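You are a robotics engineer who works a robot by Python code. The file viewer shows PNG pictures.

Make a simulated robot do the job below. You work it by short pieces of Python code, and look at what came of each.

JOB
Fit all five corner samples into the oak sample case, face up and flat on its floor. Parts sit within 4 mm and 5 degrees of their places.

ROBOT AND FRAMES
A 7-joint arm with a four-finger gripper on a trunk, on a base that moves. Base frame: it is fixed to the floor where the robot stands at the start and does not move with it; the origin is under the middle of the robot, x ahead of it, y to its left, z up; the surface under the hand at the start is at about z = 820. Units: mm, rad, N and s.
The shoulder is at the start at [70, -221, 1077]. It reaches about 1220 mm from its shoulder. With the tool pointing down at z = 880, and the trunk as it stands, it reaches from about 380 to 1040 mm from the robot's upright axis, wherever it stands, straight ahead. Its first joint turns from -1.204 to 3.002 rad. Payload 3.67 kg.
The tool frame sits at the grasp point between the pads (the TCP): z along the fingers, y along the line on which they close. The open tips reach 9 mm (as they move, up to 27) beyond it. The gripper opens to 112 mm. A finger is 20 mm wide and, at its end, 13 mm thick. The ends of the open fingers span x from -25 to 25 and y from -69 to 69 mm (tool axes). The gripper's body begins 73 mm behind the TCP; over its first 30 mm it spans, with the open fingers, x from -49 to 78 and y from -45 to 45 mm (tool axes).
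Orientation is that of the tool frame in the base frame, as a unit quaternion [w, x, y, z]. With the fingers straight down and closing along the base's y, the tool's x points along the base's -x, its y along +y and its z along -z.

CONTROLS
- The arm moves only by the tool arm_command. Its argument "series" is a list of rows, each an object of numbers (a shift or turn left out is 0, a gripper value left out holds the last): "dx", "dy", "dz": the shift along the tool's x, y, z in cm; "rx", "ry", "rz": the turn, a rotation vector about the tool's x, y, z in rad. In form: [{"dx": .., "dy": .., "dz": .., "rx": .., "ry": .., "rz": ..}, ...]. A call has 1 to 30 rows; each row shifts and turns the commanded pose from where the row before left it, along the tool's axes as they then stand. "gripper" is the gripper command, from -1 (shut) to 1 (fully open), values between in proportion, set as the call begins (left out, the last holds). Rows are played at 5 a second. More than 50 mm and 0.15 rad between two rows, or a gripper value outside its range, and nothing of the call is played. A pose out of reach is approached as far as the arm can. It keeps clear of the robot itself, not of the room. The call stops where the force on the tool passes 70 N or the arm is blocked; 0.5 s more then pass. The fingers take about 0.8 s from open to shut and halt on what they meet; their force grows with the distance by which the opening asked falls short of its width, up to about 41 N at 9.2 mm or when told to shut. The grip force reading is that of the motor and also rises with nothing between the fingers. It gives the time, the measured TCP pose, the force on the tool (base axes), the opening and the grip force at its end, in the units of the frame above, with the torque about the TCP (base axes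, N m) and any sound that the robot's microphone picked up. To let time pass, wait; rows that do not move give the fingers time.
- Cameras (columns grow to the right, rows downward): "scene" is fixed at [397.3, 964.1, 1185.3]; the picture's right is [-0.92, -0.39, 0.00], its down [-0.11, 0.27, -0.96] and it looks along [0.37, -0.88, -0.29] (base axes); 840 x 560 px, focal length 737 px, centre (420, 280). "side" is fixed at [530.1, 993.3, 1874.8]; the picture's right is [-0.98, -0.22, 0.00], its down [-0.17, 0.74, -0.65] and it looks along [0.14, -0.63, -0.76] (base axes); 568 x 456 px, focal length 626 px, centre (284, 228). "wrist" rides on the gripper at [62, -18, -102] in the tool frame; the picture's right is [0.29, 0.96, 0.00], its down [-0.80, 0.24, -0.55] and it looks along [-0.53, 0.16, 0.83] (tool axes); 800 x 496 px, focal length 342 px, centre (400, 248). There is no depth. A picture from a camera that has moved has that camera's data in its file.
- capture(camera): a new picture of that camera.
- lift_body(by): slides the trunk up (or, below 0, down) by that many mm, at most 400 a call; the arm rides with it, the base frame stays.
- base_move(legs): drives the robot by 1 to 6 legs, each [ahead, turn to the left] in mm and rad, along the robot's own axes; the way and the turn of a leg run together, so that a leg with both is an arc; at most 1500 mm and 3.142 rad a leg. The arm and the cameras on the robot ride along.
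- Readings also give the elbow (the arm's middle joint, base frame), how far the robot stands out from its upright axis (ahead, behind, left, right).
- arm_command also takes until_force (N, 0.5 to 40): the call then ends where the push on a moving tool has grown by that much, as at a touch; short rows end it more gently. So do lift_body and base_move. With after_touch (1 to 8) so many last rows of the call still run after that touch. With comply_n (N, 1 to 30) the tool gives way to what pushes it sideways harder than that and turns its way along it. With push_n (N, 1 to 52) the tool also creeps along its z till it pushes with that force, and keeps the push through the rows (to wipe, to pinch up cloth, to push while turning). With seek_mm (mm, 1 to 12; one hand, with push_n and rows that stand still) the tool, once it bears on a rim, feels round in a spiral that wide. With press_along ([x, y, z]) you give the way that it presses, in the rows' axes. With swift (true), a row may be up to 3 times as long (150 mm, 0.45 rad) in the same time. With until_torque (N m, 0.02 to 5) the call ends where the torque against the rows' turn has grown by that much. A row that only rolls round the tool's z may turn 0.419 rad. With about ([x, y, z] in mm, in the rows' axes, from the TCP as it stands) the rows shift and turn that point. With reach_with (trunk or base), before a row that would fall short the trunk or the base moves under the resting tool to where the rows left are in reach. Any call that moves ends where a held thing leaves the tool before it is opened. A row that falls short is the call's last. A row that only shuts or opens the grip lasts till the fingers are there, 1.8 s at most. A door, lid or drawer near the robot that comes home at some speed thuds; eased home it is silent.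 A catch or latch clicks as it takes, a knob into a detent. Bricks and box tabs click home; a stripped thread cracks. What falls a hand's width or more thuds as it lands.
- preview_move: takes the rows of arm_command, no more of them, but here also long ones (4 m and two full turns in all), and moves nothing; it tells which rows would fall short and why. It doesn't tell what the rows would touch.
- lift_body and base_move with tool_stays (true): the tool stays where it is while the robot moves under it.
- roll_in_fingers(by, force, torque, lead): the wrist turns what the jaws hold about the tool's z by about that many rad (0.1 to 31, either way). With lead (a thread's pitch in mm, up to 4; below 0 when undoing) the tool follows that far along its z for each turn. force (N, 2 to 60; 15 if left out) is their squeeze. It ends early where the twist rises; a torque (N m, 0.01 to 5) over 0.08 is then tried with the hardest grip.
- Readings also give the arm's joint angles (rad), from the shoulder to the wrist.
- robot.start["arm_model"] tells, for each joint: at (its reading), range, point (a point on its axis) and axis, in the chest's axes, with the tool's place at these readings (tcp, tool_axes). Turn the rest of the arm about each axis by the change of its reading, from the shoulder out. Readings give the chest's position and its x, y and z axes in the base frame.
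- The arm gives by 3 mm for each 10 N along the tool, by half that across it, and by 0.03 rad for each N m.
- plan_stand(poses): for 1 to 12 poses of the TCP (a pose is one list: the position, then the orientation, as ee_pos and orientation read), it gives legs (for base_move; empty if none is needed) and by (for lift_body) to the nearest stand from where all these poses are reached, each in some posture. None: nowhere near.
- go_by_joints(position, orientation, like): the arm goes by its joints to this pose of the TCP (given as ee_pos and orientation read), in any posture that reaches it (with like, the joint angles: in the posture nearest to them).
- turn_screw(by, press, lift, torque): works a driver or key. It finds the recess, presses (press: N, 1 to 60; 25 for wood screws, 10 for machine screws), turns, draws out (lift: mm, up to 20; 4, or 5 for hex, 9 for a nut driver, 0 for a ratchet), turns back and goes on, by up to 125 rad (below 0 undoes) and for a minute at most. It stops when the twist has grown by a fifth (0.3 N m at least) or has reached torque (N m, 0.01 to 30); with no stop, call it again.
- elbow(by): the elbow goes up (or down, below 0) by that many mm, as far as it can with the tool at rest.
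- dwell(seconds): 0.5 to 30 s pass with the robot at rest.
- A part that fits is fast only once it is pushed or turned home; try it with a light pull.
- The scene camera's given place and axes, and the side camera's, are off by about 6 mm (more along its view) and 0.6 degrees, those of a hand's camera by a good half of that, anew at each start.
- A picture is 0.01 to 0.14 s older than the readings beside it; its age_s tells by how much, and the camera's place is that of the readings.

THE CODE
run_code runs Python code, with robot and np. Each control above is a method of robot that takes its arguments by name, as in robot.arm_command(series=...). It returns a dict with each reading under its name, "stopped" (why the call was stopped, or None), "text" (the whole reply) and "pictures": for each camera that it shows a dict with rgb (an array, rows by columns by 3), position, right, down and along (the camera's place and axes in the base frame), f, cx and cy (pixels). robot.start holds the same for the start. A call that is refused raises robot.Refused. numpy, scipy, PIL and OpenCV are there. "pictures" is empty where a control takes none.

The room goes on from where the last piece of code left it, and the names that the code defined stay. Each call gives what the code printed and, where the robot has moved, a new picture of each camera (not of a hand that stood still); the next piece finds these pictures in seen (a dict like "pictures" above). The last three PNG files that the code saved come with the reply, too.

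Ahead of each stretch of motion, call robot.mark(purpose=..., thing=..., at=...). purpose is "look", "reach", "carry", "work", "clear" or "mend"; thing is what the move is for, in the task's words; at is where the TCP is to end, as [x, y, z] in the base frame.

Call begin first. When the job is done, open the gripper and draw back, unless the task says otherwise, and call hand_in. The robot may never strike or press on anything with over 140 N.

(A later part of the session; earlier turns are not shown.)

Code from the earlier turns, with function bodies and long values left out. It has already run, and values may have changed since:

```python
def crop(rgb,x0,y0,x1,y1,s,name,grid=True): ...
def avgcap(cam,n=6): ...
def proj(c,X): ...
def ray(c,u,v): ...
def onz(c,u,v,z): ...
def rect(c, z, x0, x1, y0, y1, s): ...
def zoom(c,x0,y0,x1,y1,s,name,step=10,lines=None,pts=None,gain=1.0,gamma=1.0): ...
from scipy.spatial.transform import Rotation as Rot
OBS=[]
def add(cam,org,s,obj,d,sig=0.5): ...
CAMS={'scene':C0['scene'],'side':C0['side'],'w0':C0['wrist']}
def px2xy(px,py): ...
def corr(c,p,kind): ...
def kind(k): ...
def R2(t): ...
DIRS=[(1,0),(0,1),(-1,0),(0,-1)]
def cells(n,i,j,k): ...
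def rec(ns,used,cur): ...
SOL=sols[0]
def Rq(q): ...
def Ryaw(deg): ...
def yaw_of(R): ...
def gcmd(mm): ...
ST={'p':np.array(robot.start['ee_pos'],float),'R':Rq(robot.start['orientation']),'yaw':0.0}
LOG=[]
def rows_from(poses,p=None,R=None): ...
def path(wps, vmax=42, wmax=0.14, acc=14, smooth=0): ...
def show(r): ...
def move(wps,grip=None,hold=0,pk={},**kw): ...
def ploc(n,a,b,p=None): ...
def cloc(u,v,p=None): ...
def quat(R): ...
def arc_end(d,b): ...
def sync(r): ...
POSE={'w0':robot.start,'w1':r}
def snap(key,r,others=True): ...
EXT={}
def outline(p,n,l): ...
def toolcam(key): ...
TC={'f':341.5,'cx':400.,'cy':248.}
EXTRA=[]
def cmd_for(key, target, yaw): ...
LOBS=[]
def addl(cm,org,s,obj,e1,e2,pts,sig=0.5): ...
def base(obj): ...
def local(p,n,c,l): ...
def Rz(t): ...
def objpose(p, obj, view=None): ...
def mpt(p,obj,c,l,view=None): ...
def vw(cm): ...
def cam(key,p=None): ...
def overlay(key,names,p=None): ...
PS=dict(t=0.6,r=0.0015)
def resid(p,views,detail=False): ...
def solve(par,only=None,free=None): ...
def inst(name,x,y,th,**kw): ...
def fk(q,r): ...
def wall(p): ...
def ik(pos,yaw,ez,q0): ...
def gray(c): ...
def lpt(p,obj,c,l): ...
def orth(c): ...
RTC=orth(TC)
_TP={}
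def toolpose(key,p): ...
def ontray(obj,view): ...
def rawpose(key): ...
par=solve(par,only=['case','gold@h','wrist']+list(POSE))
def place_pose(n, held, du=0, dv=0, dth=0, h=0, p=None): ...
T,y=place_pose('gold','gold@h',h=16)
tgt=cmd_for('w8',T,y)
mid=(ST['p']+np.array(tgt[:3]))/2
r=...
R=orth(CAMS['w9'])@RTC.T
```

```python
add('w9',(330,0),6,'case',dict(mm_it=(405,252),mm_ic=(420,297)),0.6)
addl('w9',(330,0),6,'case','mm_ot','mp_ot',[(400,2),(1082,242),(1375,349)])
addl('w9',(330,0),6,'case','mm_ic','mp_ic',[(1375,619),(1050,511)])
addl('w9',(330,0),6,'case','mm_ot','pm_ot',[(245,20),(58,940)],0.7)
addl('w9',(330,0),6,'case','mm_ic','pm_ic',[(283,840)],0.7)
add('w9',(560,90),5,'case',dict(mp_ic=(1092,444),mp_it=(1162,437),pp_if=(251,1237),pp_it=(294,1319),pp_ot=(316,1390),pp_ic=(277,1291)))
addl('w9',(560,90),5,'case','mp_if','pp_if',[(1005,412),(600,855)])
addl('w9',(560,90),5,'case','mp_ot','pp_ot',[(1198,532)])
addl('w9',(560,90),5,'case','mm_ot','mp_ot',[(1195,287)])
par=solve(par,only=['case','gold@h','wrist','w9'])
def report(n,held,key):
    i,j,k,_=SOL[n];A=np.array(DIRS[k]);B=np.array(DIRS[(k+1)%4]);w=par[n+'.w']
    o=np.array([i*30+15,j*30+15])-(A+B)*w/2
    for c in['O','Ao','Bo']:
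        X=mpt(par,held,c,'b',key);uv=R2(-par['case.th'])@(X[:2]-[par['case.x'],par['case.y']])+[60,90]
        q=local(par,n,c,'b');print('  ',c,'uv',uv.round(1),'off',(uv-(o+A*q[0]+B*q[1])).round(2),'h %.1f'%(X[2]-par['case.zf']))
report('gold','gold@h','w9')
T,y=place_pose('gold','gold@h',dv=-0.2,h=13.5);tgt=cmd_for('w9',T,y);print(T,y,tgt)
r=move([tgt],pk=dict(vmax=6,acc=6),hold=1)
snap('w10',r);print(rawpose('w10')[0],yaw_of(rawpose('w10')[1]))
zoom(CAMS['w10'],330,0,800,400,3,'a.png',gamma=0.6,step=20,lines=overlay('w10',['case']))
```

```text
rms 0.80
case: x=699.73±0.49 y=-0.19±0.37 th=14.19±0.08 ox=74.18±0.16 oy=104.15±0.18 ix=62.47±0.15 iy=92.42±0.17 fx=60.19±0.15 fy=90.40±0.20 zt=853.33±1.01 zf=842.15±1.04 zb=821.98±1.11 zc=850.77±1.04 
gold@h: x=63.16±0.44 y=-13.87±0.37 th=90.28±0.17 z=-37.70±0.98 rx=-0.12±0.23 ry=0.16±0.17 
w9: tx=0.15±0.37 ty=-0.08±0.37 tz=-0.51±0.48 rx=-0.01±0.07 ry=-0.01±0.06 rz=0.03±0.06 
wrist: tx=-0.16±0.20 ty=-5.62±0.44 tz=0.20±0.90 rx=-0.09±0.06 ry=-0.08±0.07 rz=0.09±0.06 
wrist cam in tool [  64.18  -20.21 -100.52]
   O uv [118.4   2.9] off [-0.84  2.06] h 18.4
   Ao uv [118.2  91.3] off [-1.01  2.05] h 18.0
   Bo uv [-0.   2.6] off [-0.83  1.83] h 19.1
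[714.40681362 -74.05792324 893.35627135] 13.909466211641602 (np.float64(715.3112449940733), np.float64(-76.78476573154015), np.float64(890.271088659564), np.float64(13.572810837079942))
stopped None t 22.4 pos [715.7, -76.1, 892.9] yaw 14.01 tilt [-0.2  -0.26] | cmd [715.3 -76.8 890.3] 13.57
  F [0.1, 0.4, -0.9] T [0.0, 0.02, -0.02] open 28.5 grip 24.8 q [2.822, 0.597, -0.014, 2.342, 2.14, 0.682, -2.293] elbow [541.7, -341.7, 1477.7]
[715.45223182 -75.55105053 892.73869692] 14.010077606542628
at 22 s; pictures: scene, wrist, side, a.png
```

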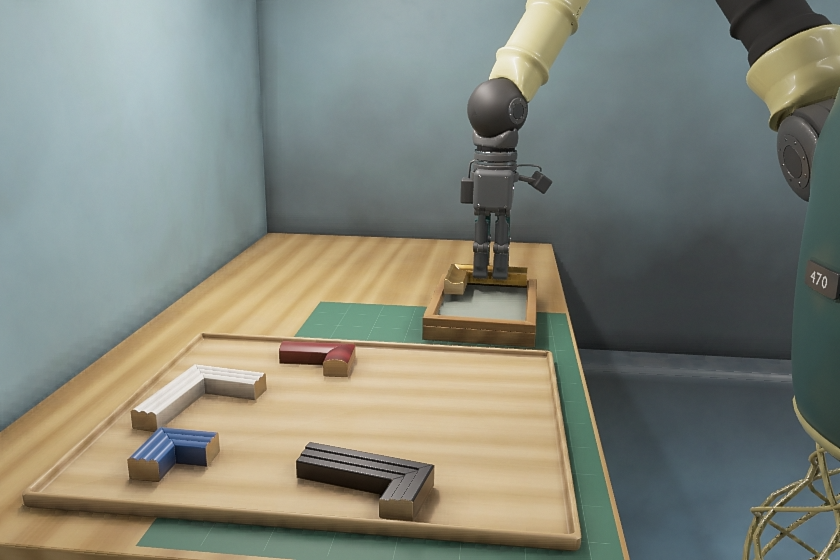

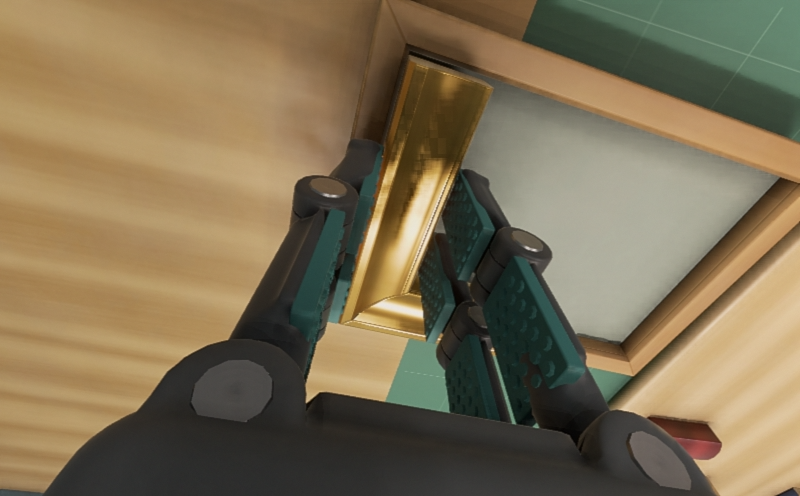

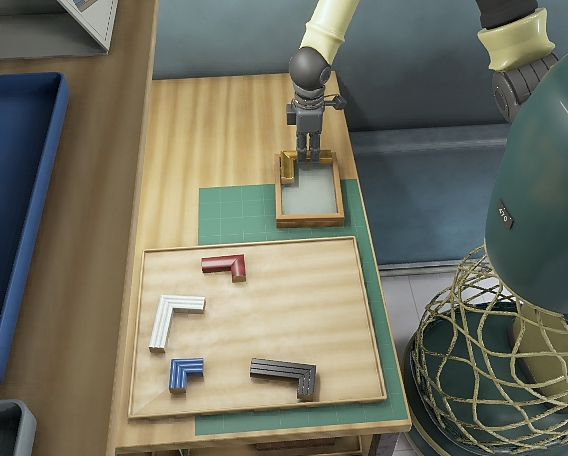

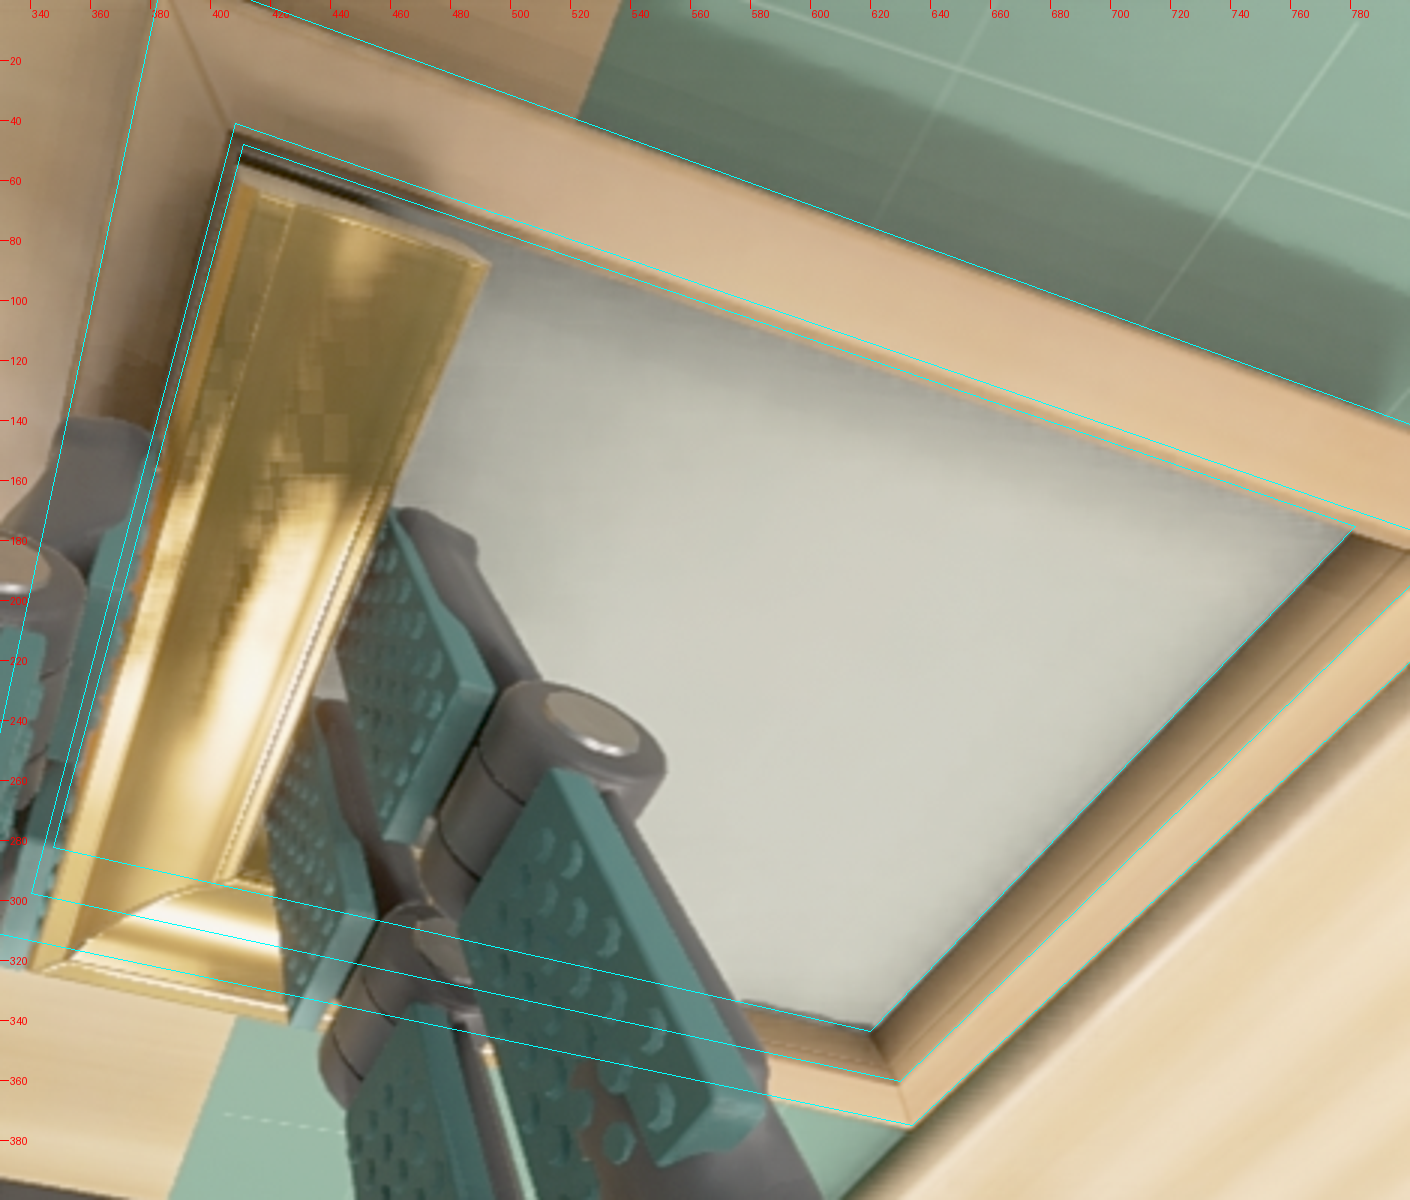

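```python
from scipy.ndimage import map_coordinates, gaussian_filter
def autoedge(key,obj,e1,e2,boxes,rng=2.5,n=5,sig=0.5,thr=4):
    c=cam(key);im=gaussian_filter(c['rgb'].astype(float),(0.6,0.6,0));a,b=tuple(e1.split('_')),tuple(e2.split('_'))
    A,B=mpt(par,obj,*a,vw(key)),mpt(par,obj,*b,vw(key));U=proj(c,A+np.linspace(0.04,0.96,200)[:,None]*(B-A))
    ok=np.zeros(len(U),bool)
    for x0,y0,x1,y1 in boxes: ok|=(U[:,0]>x0)&(U[:,0]<x1)&(U[:,1]>y0)&(U[:,1]<y1)
    ok&=(U[:,0]>5)&(U[:,1]>5)&(U[:,0]<im.shape[1]-5)&(U[:,1]<im.shape[0]-5)
    if ok.sum()<4: return []
    d=U[-1]-U[0];d/=np.linalg.norm(d);nr=np.array([-d[1],d[0]]);s=np.arange(-rng-1,rng+1.01,0.1);out=[]
    for I in np.array_split(np.where(ok)[0],min(n,ok.sum()//4)):
        if I[-1]-I[0]>len(I): continue
        Q=U[I][:,None,:]+s[None,:,None]*nr-0.5
        pr=np.stack([map_coordinates(im[...,k],[Q[...,1],Q[...,0]],order=1).mean(0) for k in range(3)],1)
        g=np.linalg.norm(pr[20:]-pr[:-20],axis=1)/2;k=g.argmax()
        if 0<k<len(g)-1 and g[k]>thr:
            q=U[I].mean(0)+s[10+k]*nr;LOBS.append((key,obj,a,b,q[0],q[1],sig));out.append(round(s[10+k],1))
    print('   ',e1,e2,[float(o) for o in out]);return out
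def clear(key,obj=None):
    LOBS[:]=[o for o in LOBS if not(o[0]==key and obj in(None,o[1]))];OBS[:]=[o for o in OBS if not(o[0]==key and obj in(None,o[1]))]
k='w10'
autoedge(k,'case','mm_ot','mp_ot',[(530,0,800,200)])
autoedge(k,'case','mm_ic','mp_ic',[(510,0,760,200)],rng=2)
autoedge(k,'case','mp_if','pp_if',[(630,190,800,330)])
autoedge(k,'case','mp_it','pp_it',[(630,190,800,350)],rng=2)
autoedge(k,'case','mp_ot','pp_ot',[(630,190,800,370)],rng=2)
autoedge(k,'case','pm_it','pp_it',[(595,300,625,400)])
autoedge(k,'case','pm_ot','pp_ot',[(595,300,630,400)])
add(k,(330,0),3,'case',dict(mm_it=(231,130)),0.7)
par=solve(par,only=[k],free=[k]);report('gold','gold@h',k);print(toolpose(k,par)[0]-ST['p'])
```

```text
mm_ot mp_ot [1.7, 1.8, 2.0, 1.9, 1.6]
    mm_ic mp_ic [1.2, 1.0, 0.9, 0.8, 0.7]
    mp_if pp_if [-0.1, -0.1, -0.1, -0.2, -0.3]
    mp_it pp_it [-0.2, 0.1, 0.2, 0.2, 0.1]
    mp_ot pp_ot [-0.2, -0.3, -0.4, -0.4, -0.5]
    pm_it pp_it [1.5, 1.7, 1.7, 1.8, 1.8]
    pm_ot pp_ot [1.3, 1.4, 1.4, 1.3, 1.3]
rms 0.79
w10: tx=-0.54±0.13 ty=0.40±0.20 tz=-0.45±0.25 rx=-0.03±0.07 ry=0.07±0.08 rz=0.03±0.05 
wrist cam in tool [  64.18  -20.21 -100.52]
   O uv [119.3  -0.5] off [ 0.11 -1.33] h 12.2
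   Ao uv [119.1  88. ] off [-0.1  -1.33] h 11.8
   Bo uv [ 0.9 -0.8] off [ 0.11 -1.6 ] h 13.0
[-0.39882919  1.6304559   2.0174651 ]
at 22 s; pictures: none, as the robot has not moved
```

```python
T,y=place_pose('gold','gold@h',dv=-0.3,h=0);tgt=cmd_for('w10',T,y);print(T,tgt)
robot.mark(purpose='carry',thing='gold corner sample',at=[float(a) for a in T])
r=move([(tgt[0],tgt[1],tgt[2]+10,tgt[3]),(tgt[0],tgt[1],tgt[2]-2.5,tgt[3])],pk=dict(vmax=2.5,acc=3),until_force=5)
snap('w11',r);print(rawpose('w11')[0],yaw_of(rawpose('w11')[1]));report('gold','gold@h','w11')
zoom(EXT['w11']['scene'],410,245,560,355,10,'a.png',gamma=0.7)
```

```text
[714.43133327 -74.15487059 879.85627135] (np.float64(714.8301624533451), np.float64(-75.78532648594529), np.float64(877.8388062489175), np.float64(13.441154827202695))
stopped stopped in row 7: the force on the tool changed by as much as was asked; the commanded pose now lies on the row's line, as far along as the tool got t 24.3 pos [714.8, -74.4, 880.8] yaw 13.90 tilt [ 0.14 -0.21] | cmd [714.8 -74.4 880.8] 13.9
  F [1.8, 1.9, 1.7] T [-0.01, 0.02, 0.1] open 28.5 grip 24.6 q [2.8, 0.593, -0.017, 2.346, 2.114, 0.658, -2.267] elbow [550.4, -336.6, 1469.2]
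[715.07227282 -74.61623414 881.23541497] 13.779396310705003
   O uv [119.7  -0.4] off [ 0.51 -1.19] h 1.5
   Ao uv [119.9  88.1] off [ 0.71 -1.19] h 1.0
   Bo uv [ 1.3 -0.1] off [ 0.51 -0.92] h 1.7
at 24 s; pictures: scene, wrist, side, a.png
```

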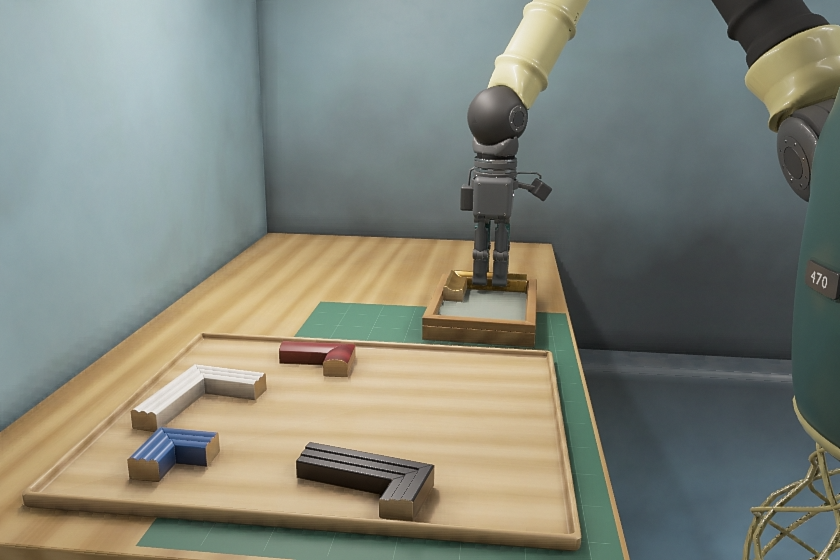

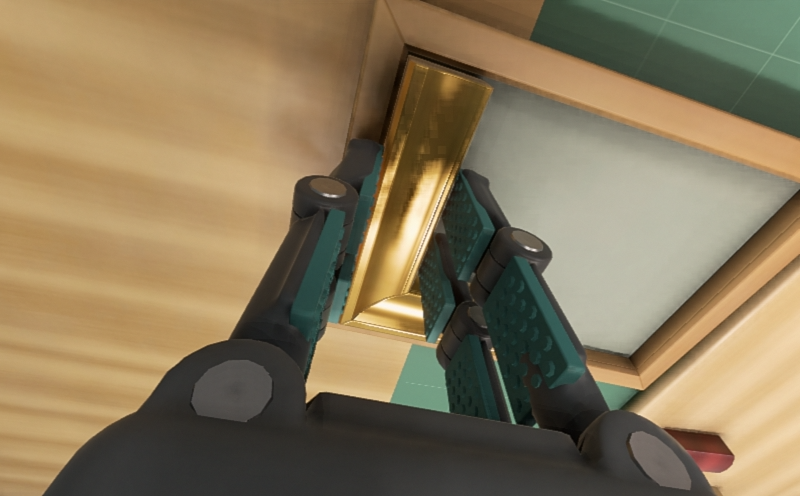

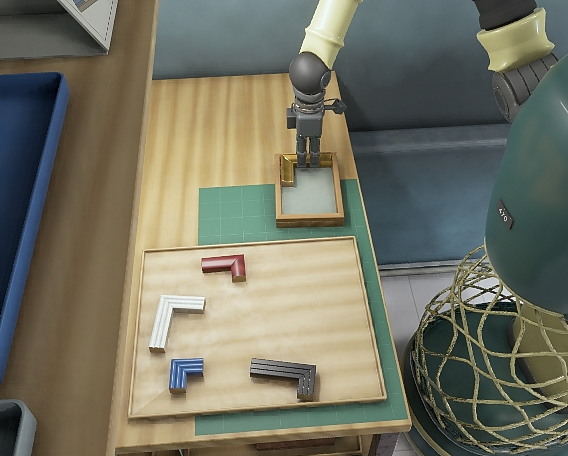

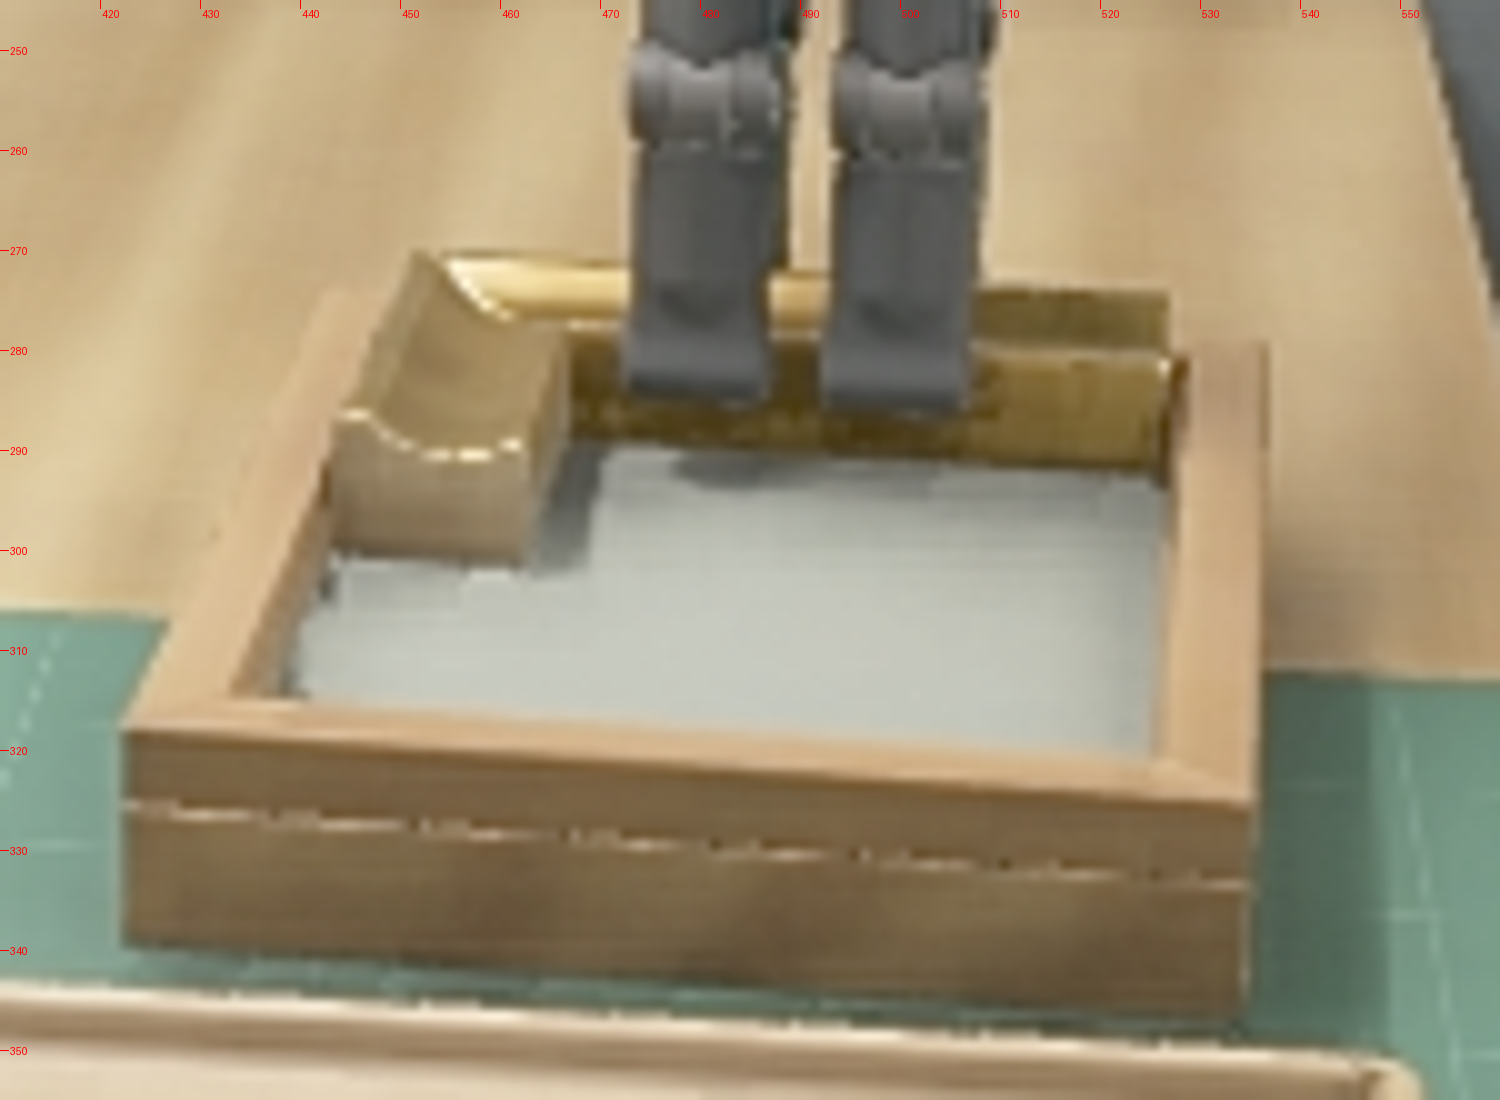

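```python
def best(key):
    t,R=toolpose(key,par);ST['p']=t.copy();ST['R']=R;y=yaw_of(R);ST['yaw']=y+360*round((ST['yaw']-y)/360)
ST['p']=np.array([714.83,-75.0,880.8]);ST['R']=Rot.from_rotvec(np.radians([-0.22,0.1,0])).as_matrix()@Ryaw(13.7);ST['yaw']=13.7
print(np.degrees(ST['R'][:2,2]))
def release(op,up=0.5):
    r=robot.arm_command(series=[dict(dz=-up/10),dict()],gripper=gcmd(op));LOG.append(r);ST['p']=ST['p']+[0,0,up];show(r);return r
p0=ST['p'].copy()
robot.mark(purpose='clear',thing='gold corner sample',at=[float(p0[0]),float(p0[1]),910.])
r=release(40)
g=ploc('white',14.2,60);yw=np.degrees(par['white.th'])-90
robot.mark(purpose='reach',thing='white corner sample',at=[float(g[0]),float(g[1]),864.5])
r=move([(p0[0],p0[1],912,ST['yaw']),(p0[0]+20,p0[1]+60,922,13),(g[0]-15,g[1]-45,916,yw),(g[0],g[1],892,yw)],grip=gcmd(46),pk=dict(smooth=25,vmax=42),hold=1);print('wall',wall(r['elbow']))
snap('w12',r)
zoom(CAMS['w12'],250,0,750,400,3,'a.png',gamma=0.9,step=20,lines=overlay('w12',['white']))
zoom(EXT['w12']['scene'],410,255,560,355,10,'b.png',gamma=0.7,lines=overlay('scene',['case']))
```

```text
[-0.0999997  -0.21999935]
stopped None t 25.4 pos [713.6, -76.4, 882.9] yaw 13.67 tilt [ 0.13 -0.1 ] | cmd [714.8 -75.  881.3] 13.7
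  F [0.4, -0.3, 0.8] T [-0.02, 0.01, -0.01] open 40.4 grip 0.1 q [2.805, 0.597, -0.019, 2.347, 2.115, 0.661, -2.269] elbow [548.8, -337.2, 1472.4]
stopped None t 28.9 pos [866.6, 363.1, 893.0] yaw 8.95 tilt [0.11 0.01] | cmd [866.1 361.5 892. ] 8.72
  F [-0.2, -0.8, -0.9] T [-0.02, 0.0, -0.02] open 46.5 grip 0.0 q [2.201, 0.133, 0.606, 1.477, 2.454, 0.974, -2.133] elbow [680.2, -6.2, 1361.5]
wall 468.8876
at 29 s; pictures: scene, wrist, side, a.png, b.png
```

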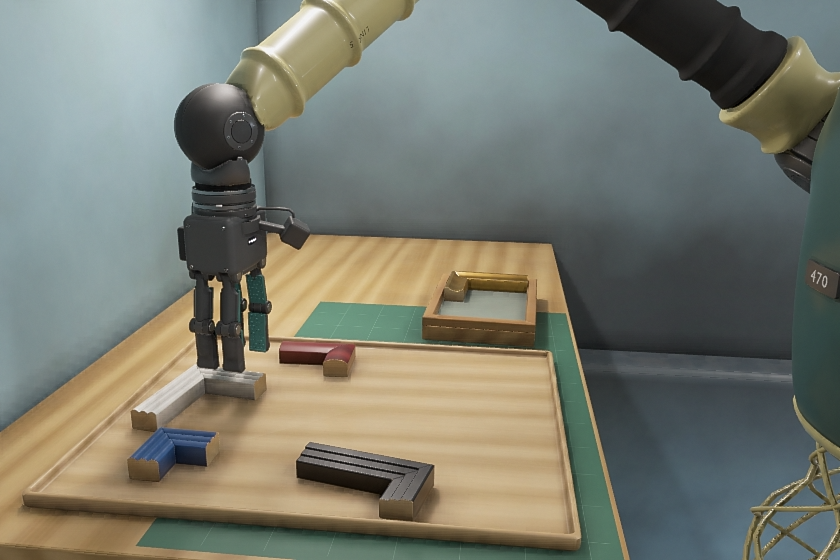

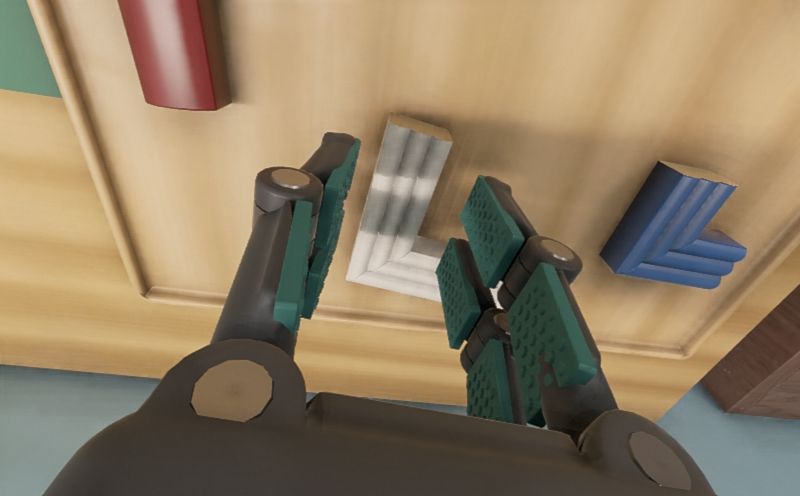

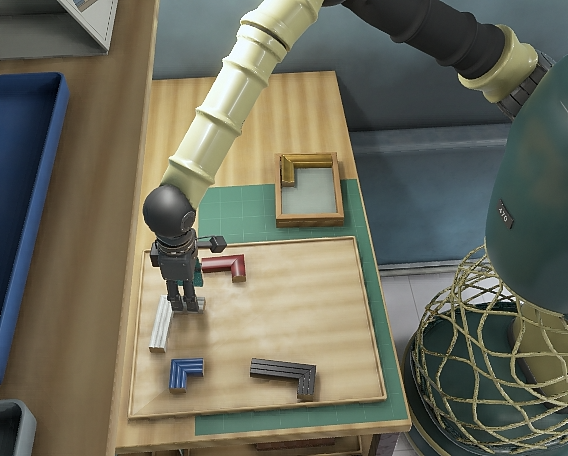

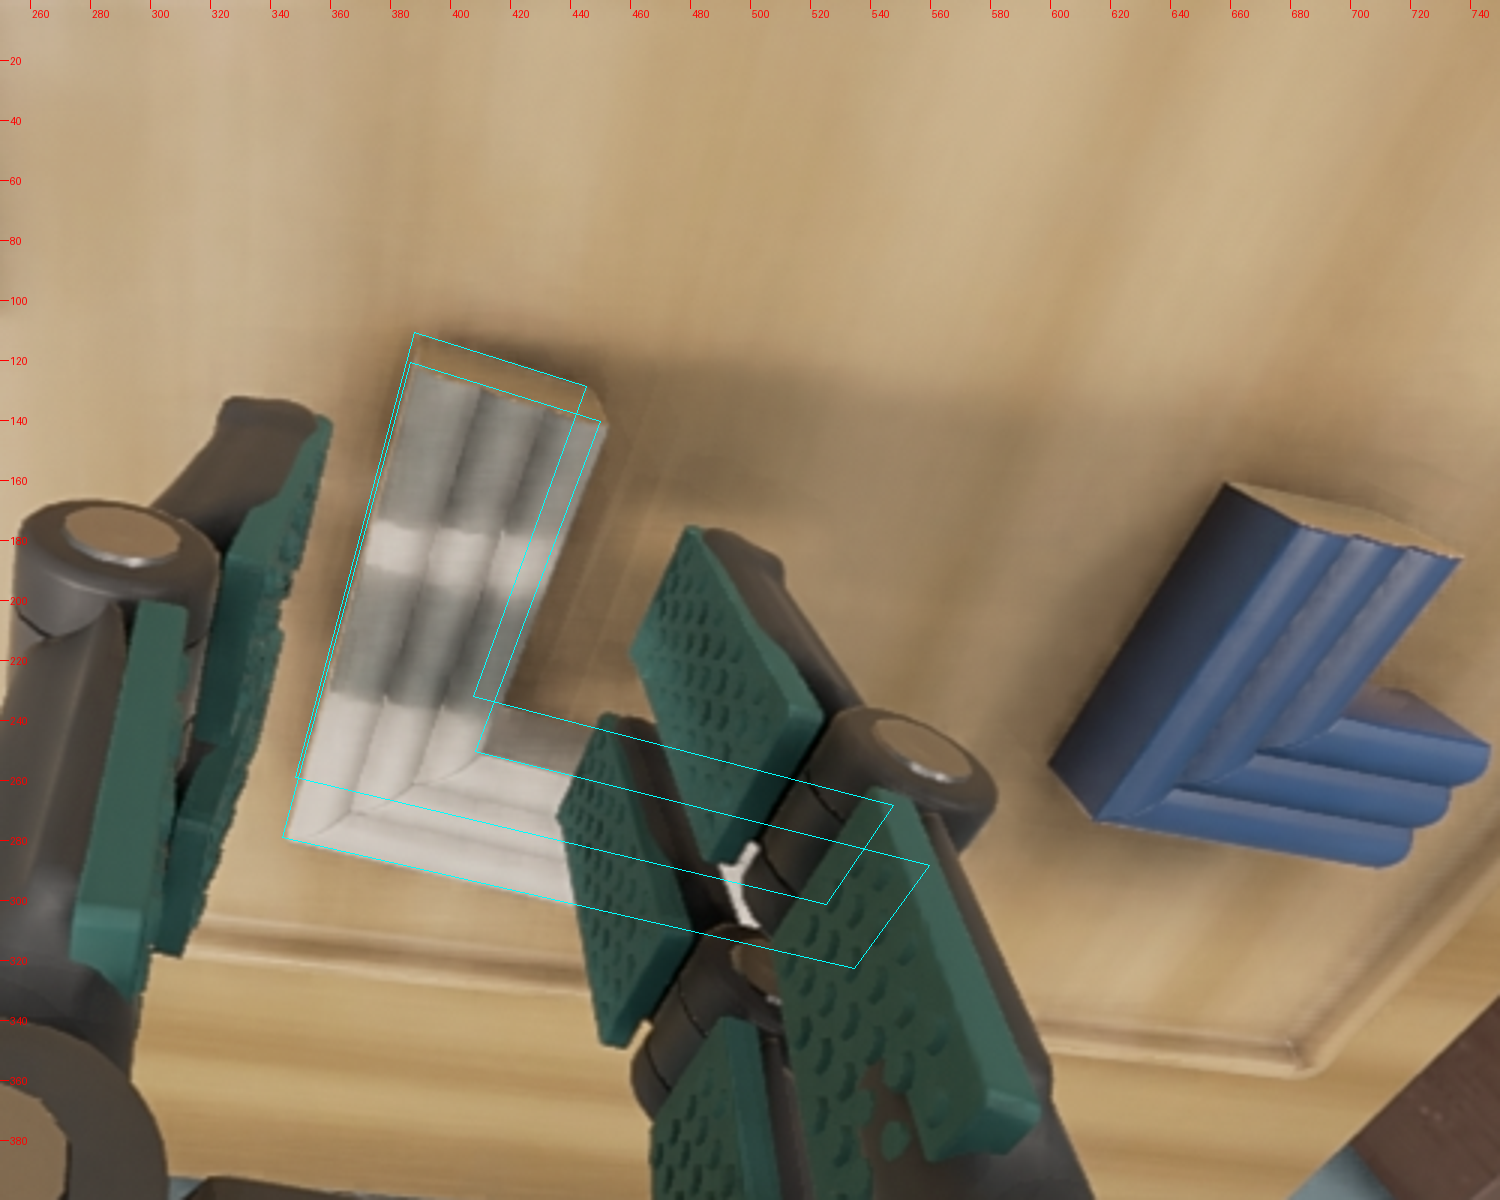

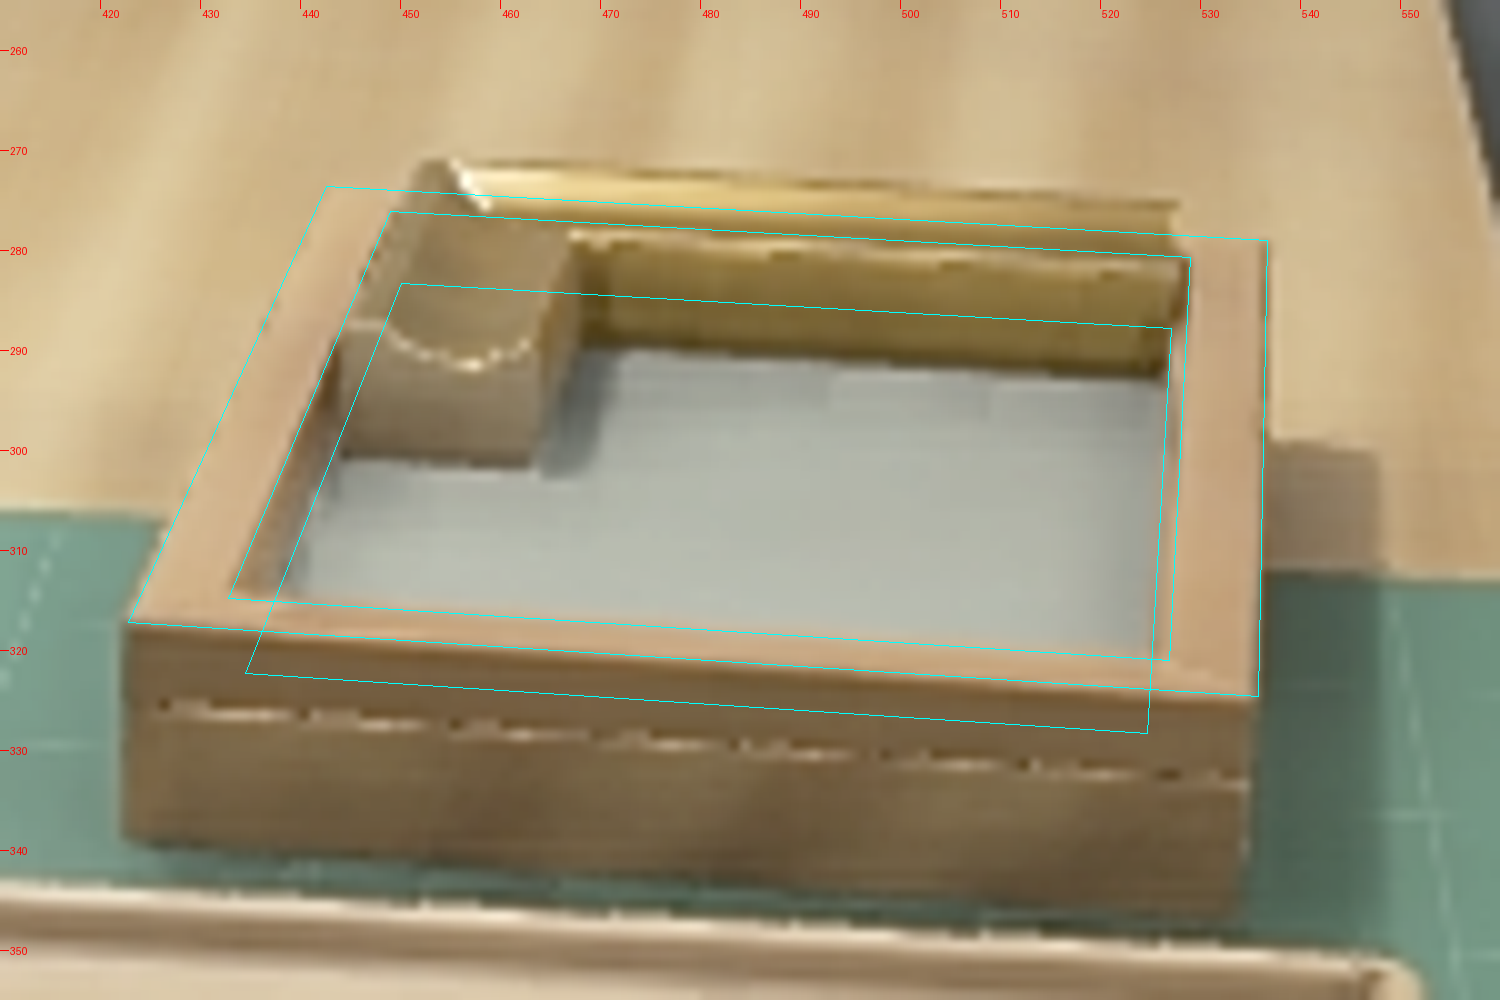

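```python
add('w12',(250,0),3,'white',dict(O_t=(287,841),Bo_b=(421,333),Bo_t=(415,367),Bi_t=(608,425),Bi_b=(592,388),I_t=(484,757)),0.8)
add('w12',(250,0),3,'blue',dict(Bo_b=(1226,481),Bo_t=(1300,521),Bi_t=(1464,556),O_b=(1048,764),O_t=(1095,820),Ai_t=(1492,742)),0.8)
add('w12',(0,0),1,'red',dict(Ai_b=(231,103),Ai_t=(216.5,110)),1.0)
par=solve(par,only=['white','blue','w12','tray'],free=['white','blue','w12','tray','red'])
g=ploc('white',14.2,60); tgt=cmd_for('w12',[*g,par['tray.z']+11.5+26.8],np.degrees(par['white.th'])-90); print(tgt)
robot.mark(purpose='reach',thing='white corner sample',at=[float(a) for a in tgt[:3]])
r=move([tgt],pk=dict(vmax=10,acc=8),until_force=6)
if not r['stopped'] and abs(r['ft_force'][2])<4:
    r=move([tgt],grip=gcmd(22),hold=1)
snap('w13',r);print(rawpose('w13')[0])
```

```text
rms 0.79
blue: x=860.03±0.21 y=488.27±0.27 th=104.70±0.24 h=18.64±0.31 LA=58.48±0.18 LB=58.40±0.17 w=28.43±0.12 hi=18.49±0.30 
tray: z=826.51±0.07 
w12: tx=0.20±0.20 ty=-1.06±0.24 tz=-0.45±0.33 rx=-0.02±0.07 ry=-0.01±0.07 rz=-0.02±0.06 
white: x=927.68±0.27 y=356.61±0.25 th=98.81±0.16 h=19.06±0.39 LA=118.53±0.20 LB=88.51±0.19 w=28.51±0.15 hi=18.78±0.31 
wrist cam in tool [  64.18  -20.21 -100.52]
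(np.float64(865.7987082102255), np.float64(361.0423391021085), np.float64(864.2168030834601), np.float64(8.691327465426795))
stopped None t 30.6 pos [866.4, 362.0, 867.4] yaw 8.38 tilt [0.11 0.12] | cmd [865.8 361.  864.2] 8.69
  F [0.3, 0.4, 0.0] T [-0.03, 0.02, 0.0] open 46.5 grip 0.0 q [2.175, 0.126, 0.592, 1.478, 2.443, 0.939, -2.121] elbow [684.7, -2.9, 1348.8]
stopped None t 31.6 pos [866.8, 361.9, 867.4] yaw 8.38 tilt [0.11 0.01] | cmd [865.8 361.  864.2] 8.69
  F [-0.2, 0.9, 0.3] T [0.01, 0.0, 0.01] open 29.1 grip 24.7 q [2.175, 0.126, 0.592, 1.478, 2.443, 0.939, -2.121] elbow [684.7, -2.9, 1348.8]
[867.09068632 361.79216122 866.75595856]
at 32 s; pictures: scene, wrist, side
```

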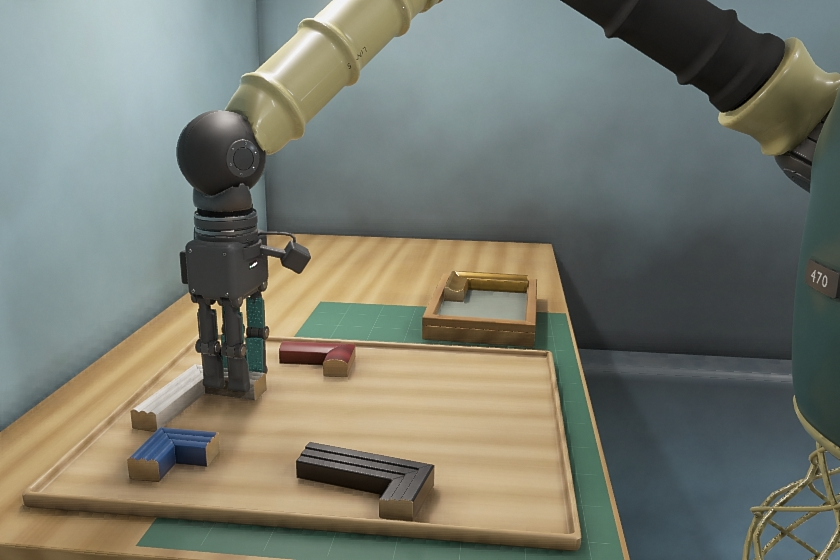

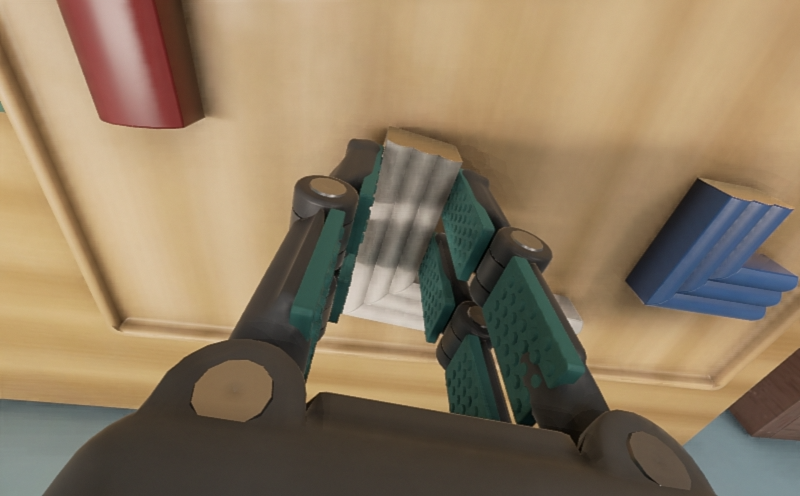

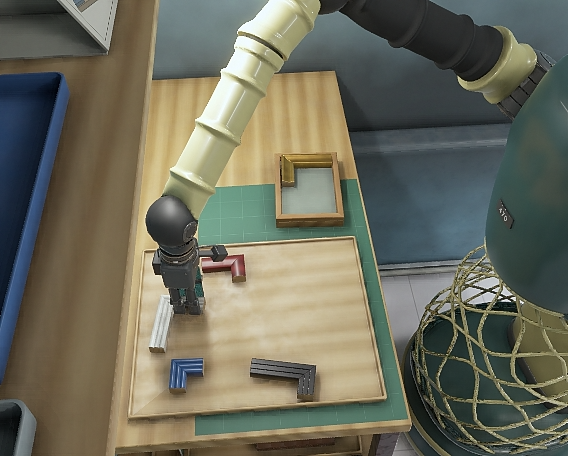

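```python
inst('white@h',60,-14.25,90,z=-40.3,rx=0.,ry=0.)
def unwrap(y,ref): return y+360*round((ref-y)/360)
T,y=place_pose('white','white@h',h=17);y=unwrap(y,-166);print(T,y)
robot.mark(purpose='carry',thing='white corner sample',at=[float(T[0]),float(T[1]),float(T[2]-17)])
p0=ST['p'].copy();y0=ST['yaw']
wps=[(p0[0],p0[1],897,y0),(p0[0]-15,p0[1]-22,912,y0-12),(T[0]+6,T[1]+10,914,y+6),(T[0],T[1],T[2]-1,y)]
pk=dict(smooth=25,vmax=42,wmax=0.148,acc=16);print(len(path(wps,**pk)))
print(robot.preview_move(series=rows_from([(q[:3],Ryaw(q[3])) for q in path(wps,**pk)]))['text'])
r=move(wps,pk=pk,hold=2);print('wall',wall(r['elbow']))
snap('w14',r);print(rawpose('w14')[0],yaw_of(rawpose('w14')[1]))
zoom(CAMS['w14'],200,0,800,440,3,'a.png',gamma=0.8,step=20,lines=overlay('w14',['case','white@h']))
```

```text
[682.06623161  72.71089074 899.45289738] -165.80655450213243
24
every row is in reach
stopped None t 36.9 pos [683.7, 72.6, 896.9] yaw -165.75 tilt [ 0.14 -0.21] | cmd [682.1  72.7 898.5] -165.81
  F [0.5, 0.5, -0.1] T [0.02, -0.03, 0.04] open 29.1 grip 24.9 q [2.691, 0.279, 0.218, 2.304, 2.426, 0.546, 0.909] elbow [550.0, -163.1, 1514.0]
wall 360.45500000000004
[684.72946086  72.50243664 896.44104506] -165.80779316564
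at 37 s; pictures: scene, wrist, side, a.png
```

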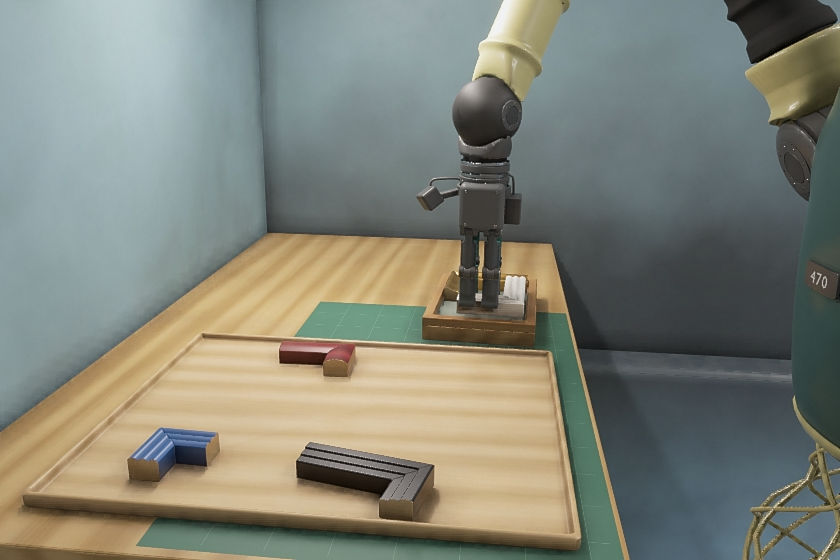

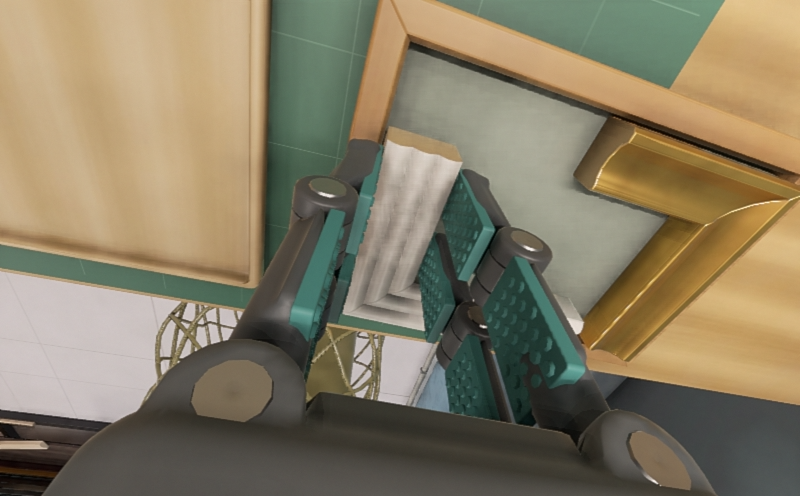

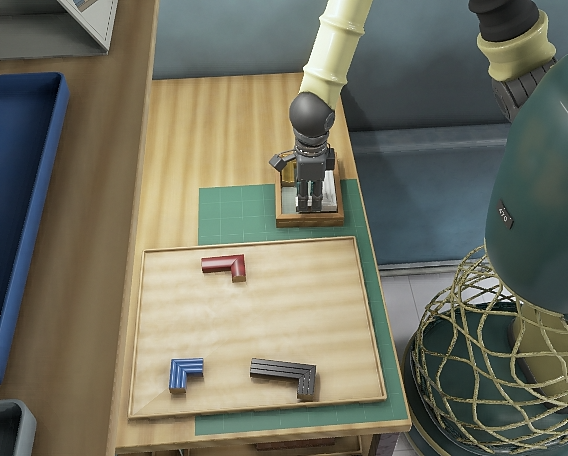

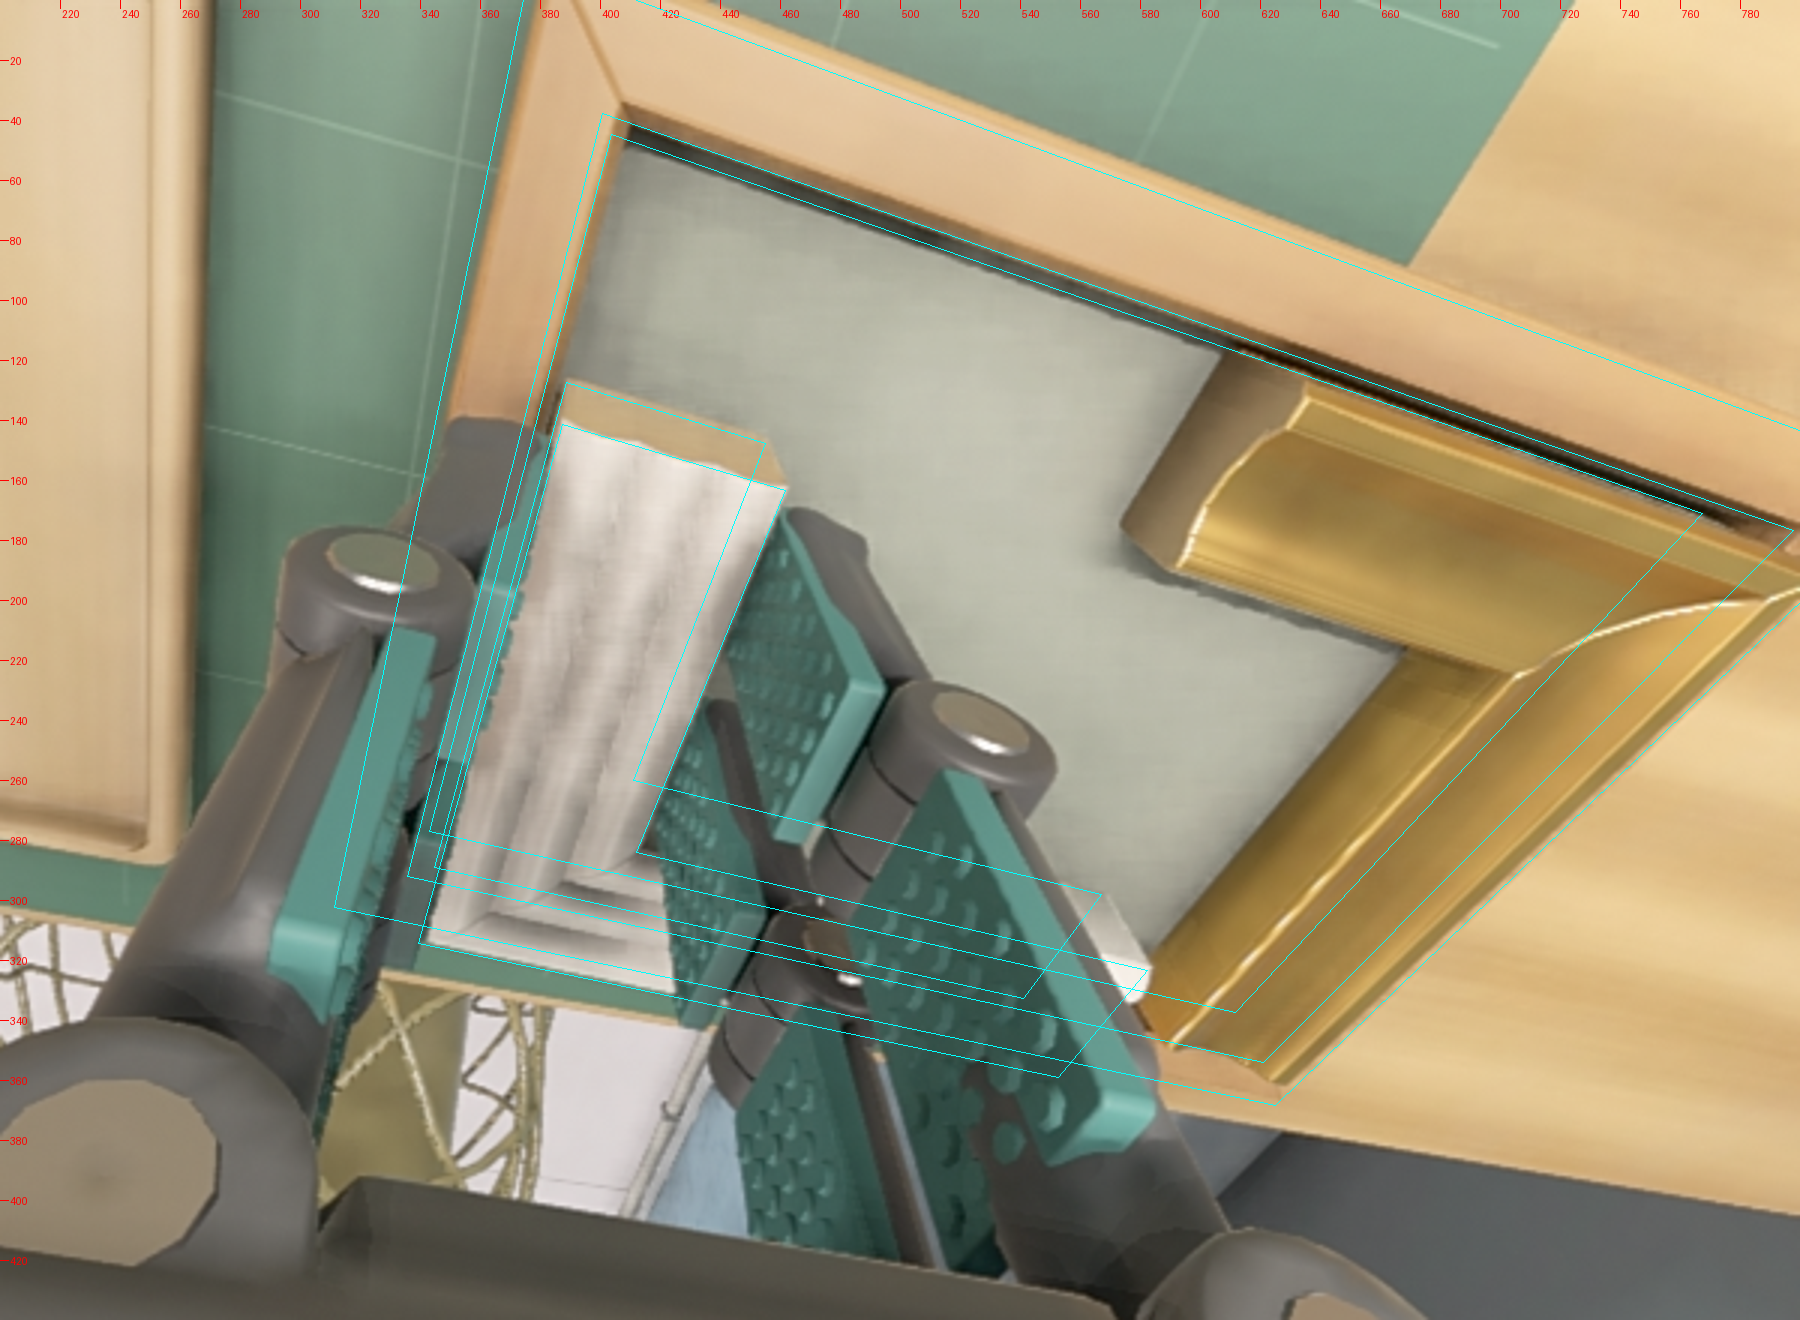

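```python
zoom(CAMS['w14'],335,0,535,190,7,'a.png',gamma=0.9,step=20)
zoom(CAMS['w14'],545,70,800,385,5,'b.png',gamma=0.9,step=20)
zoom(EXT['w14']['scene'],410,255,560,355,10,'c.png',gamma=0.8)
```

```text
at 37 s; pictures: a.png, b.png, c.png
```

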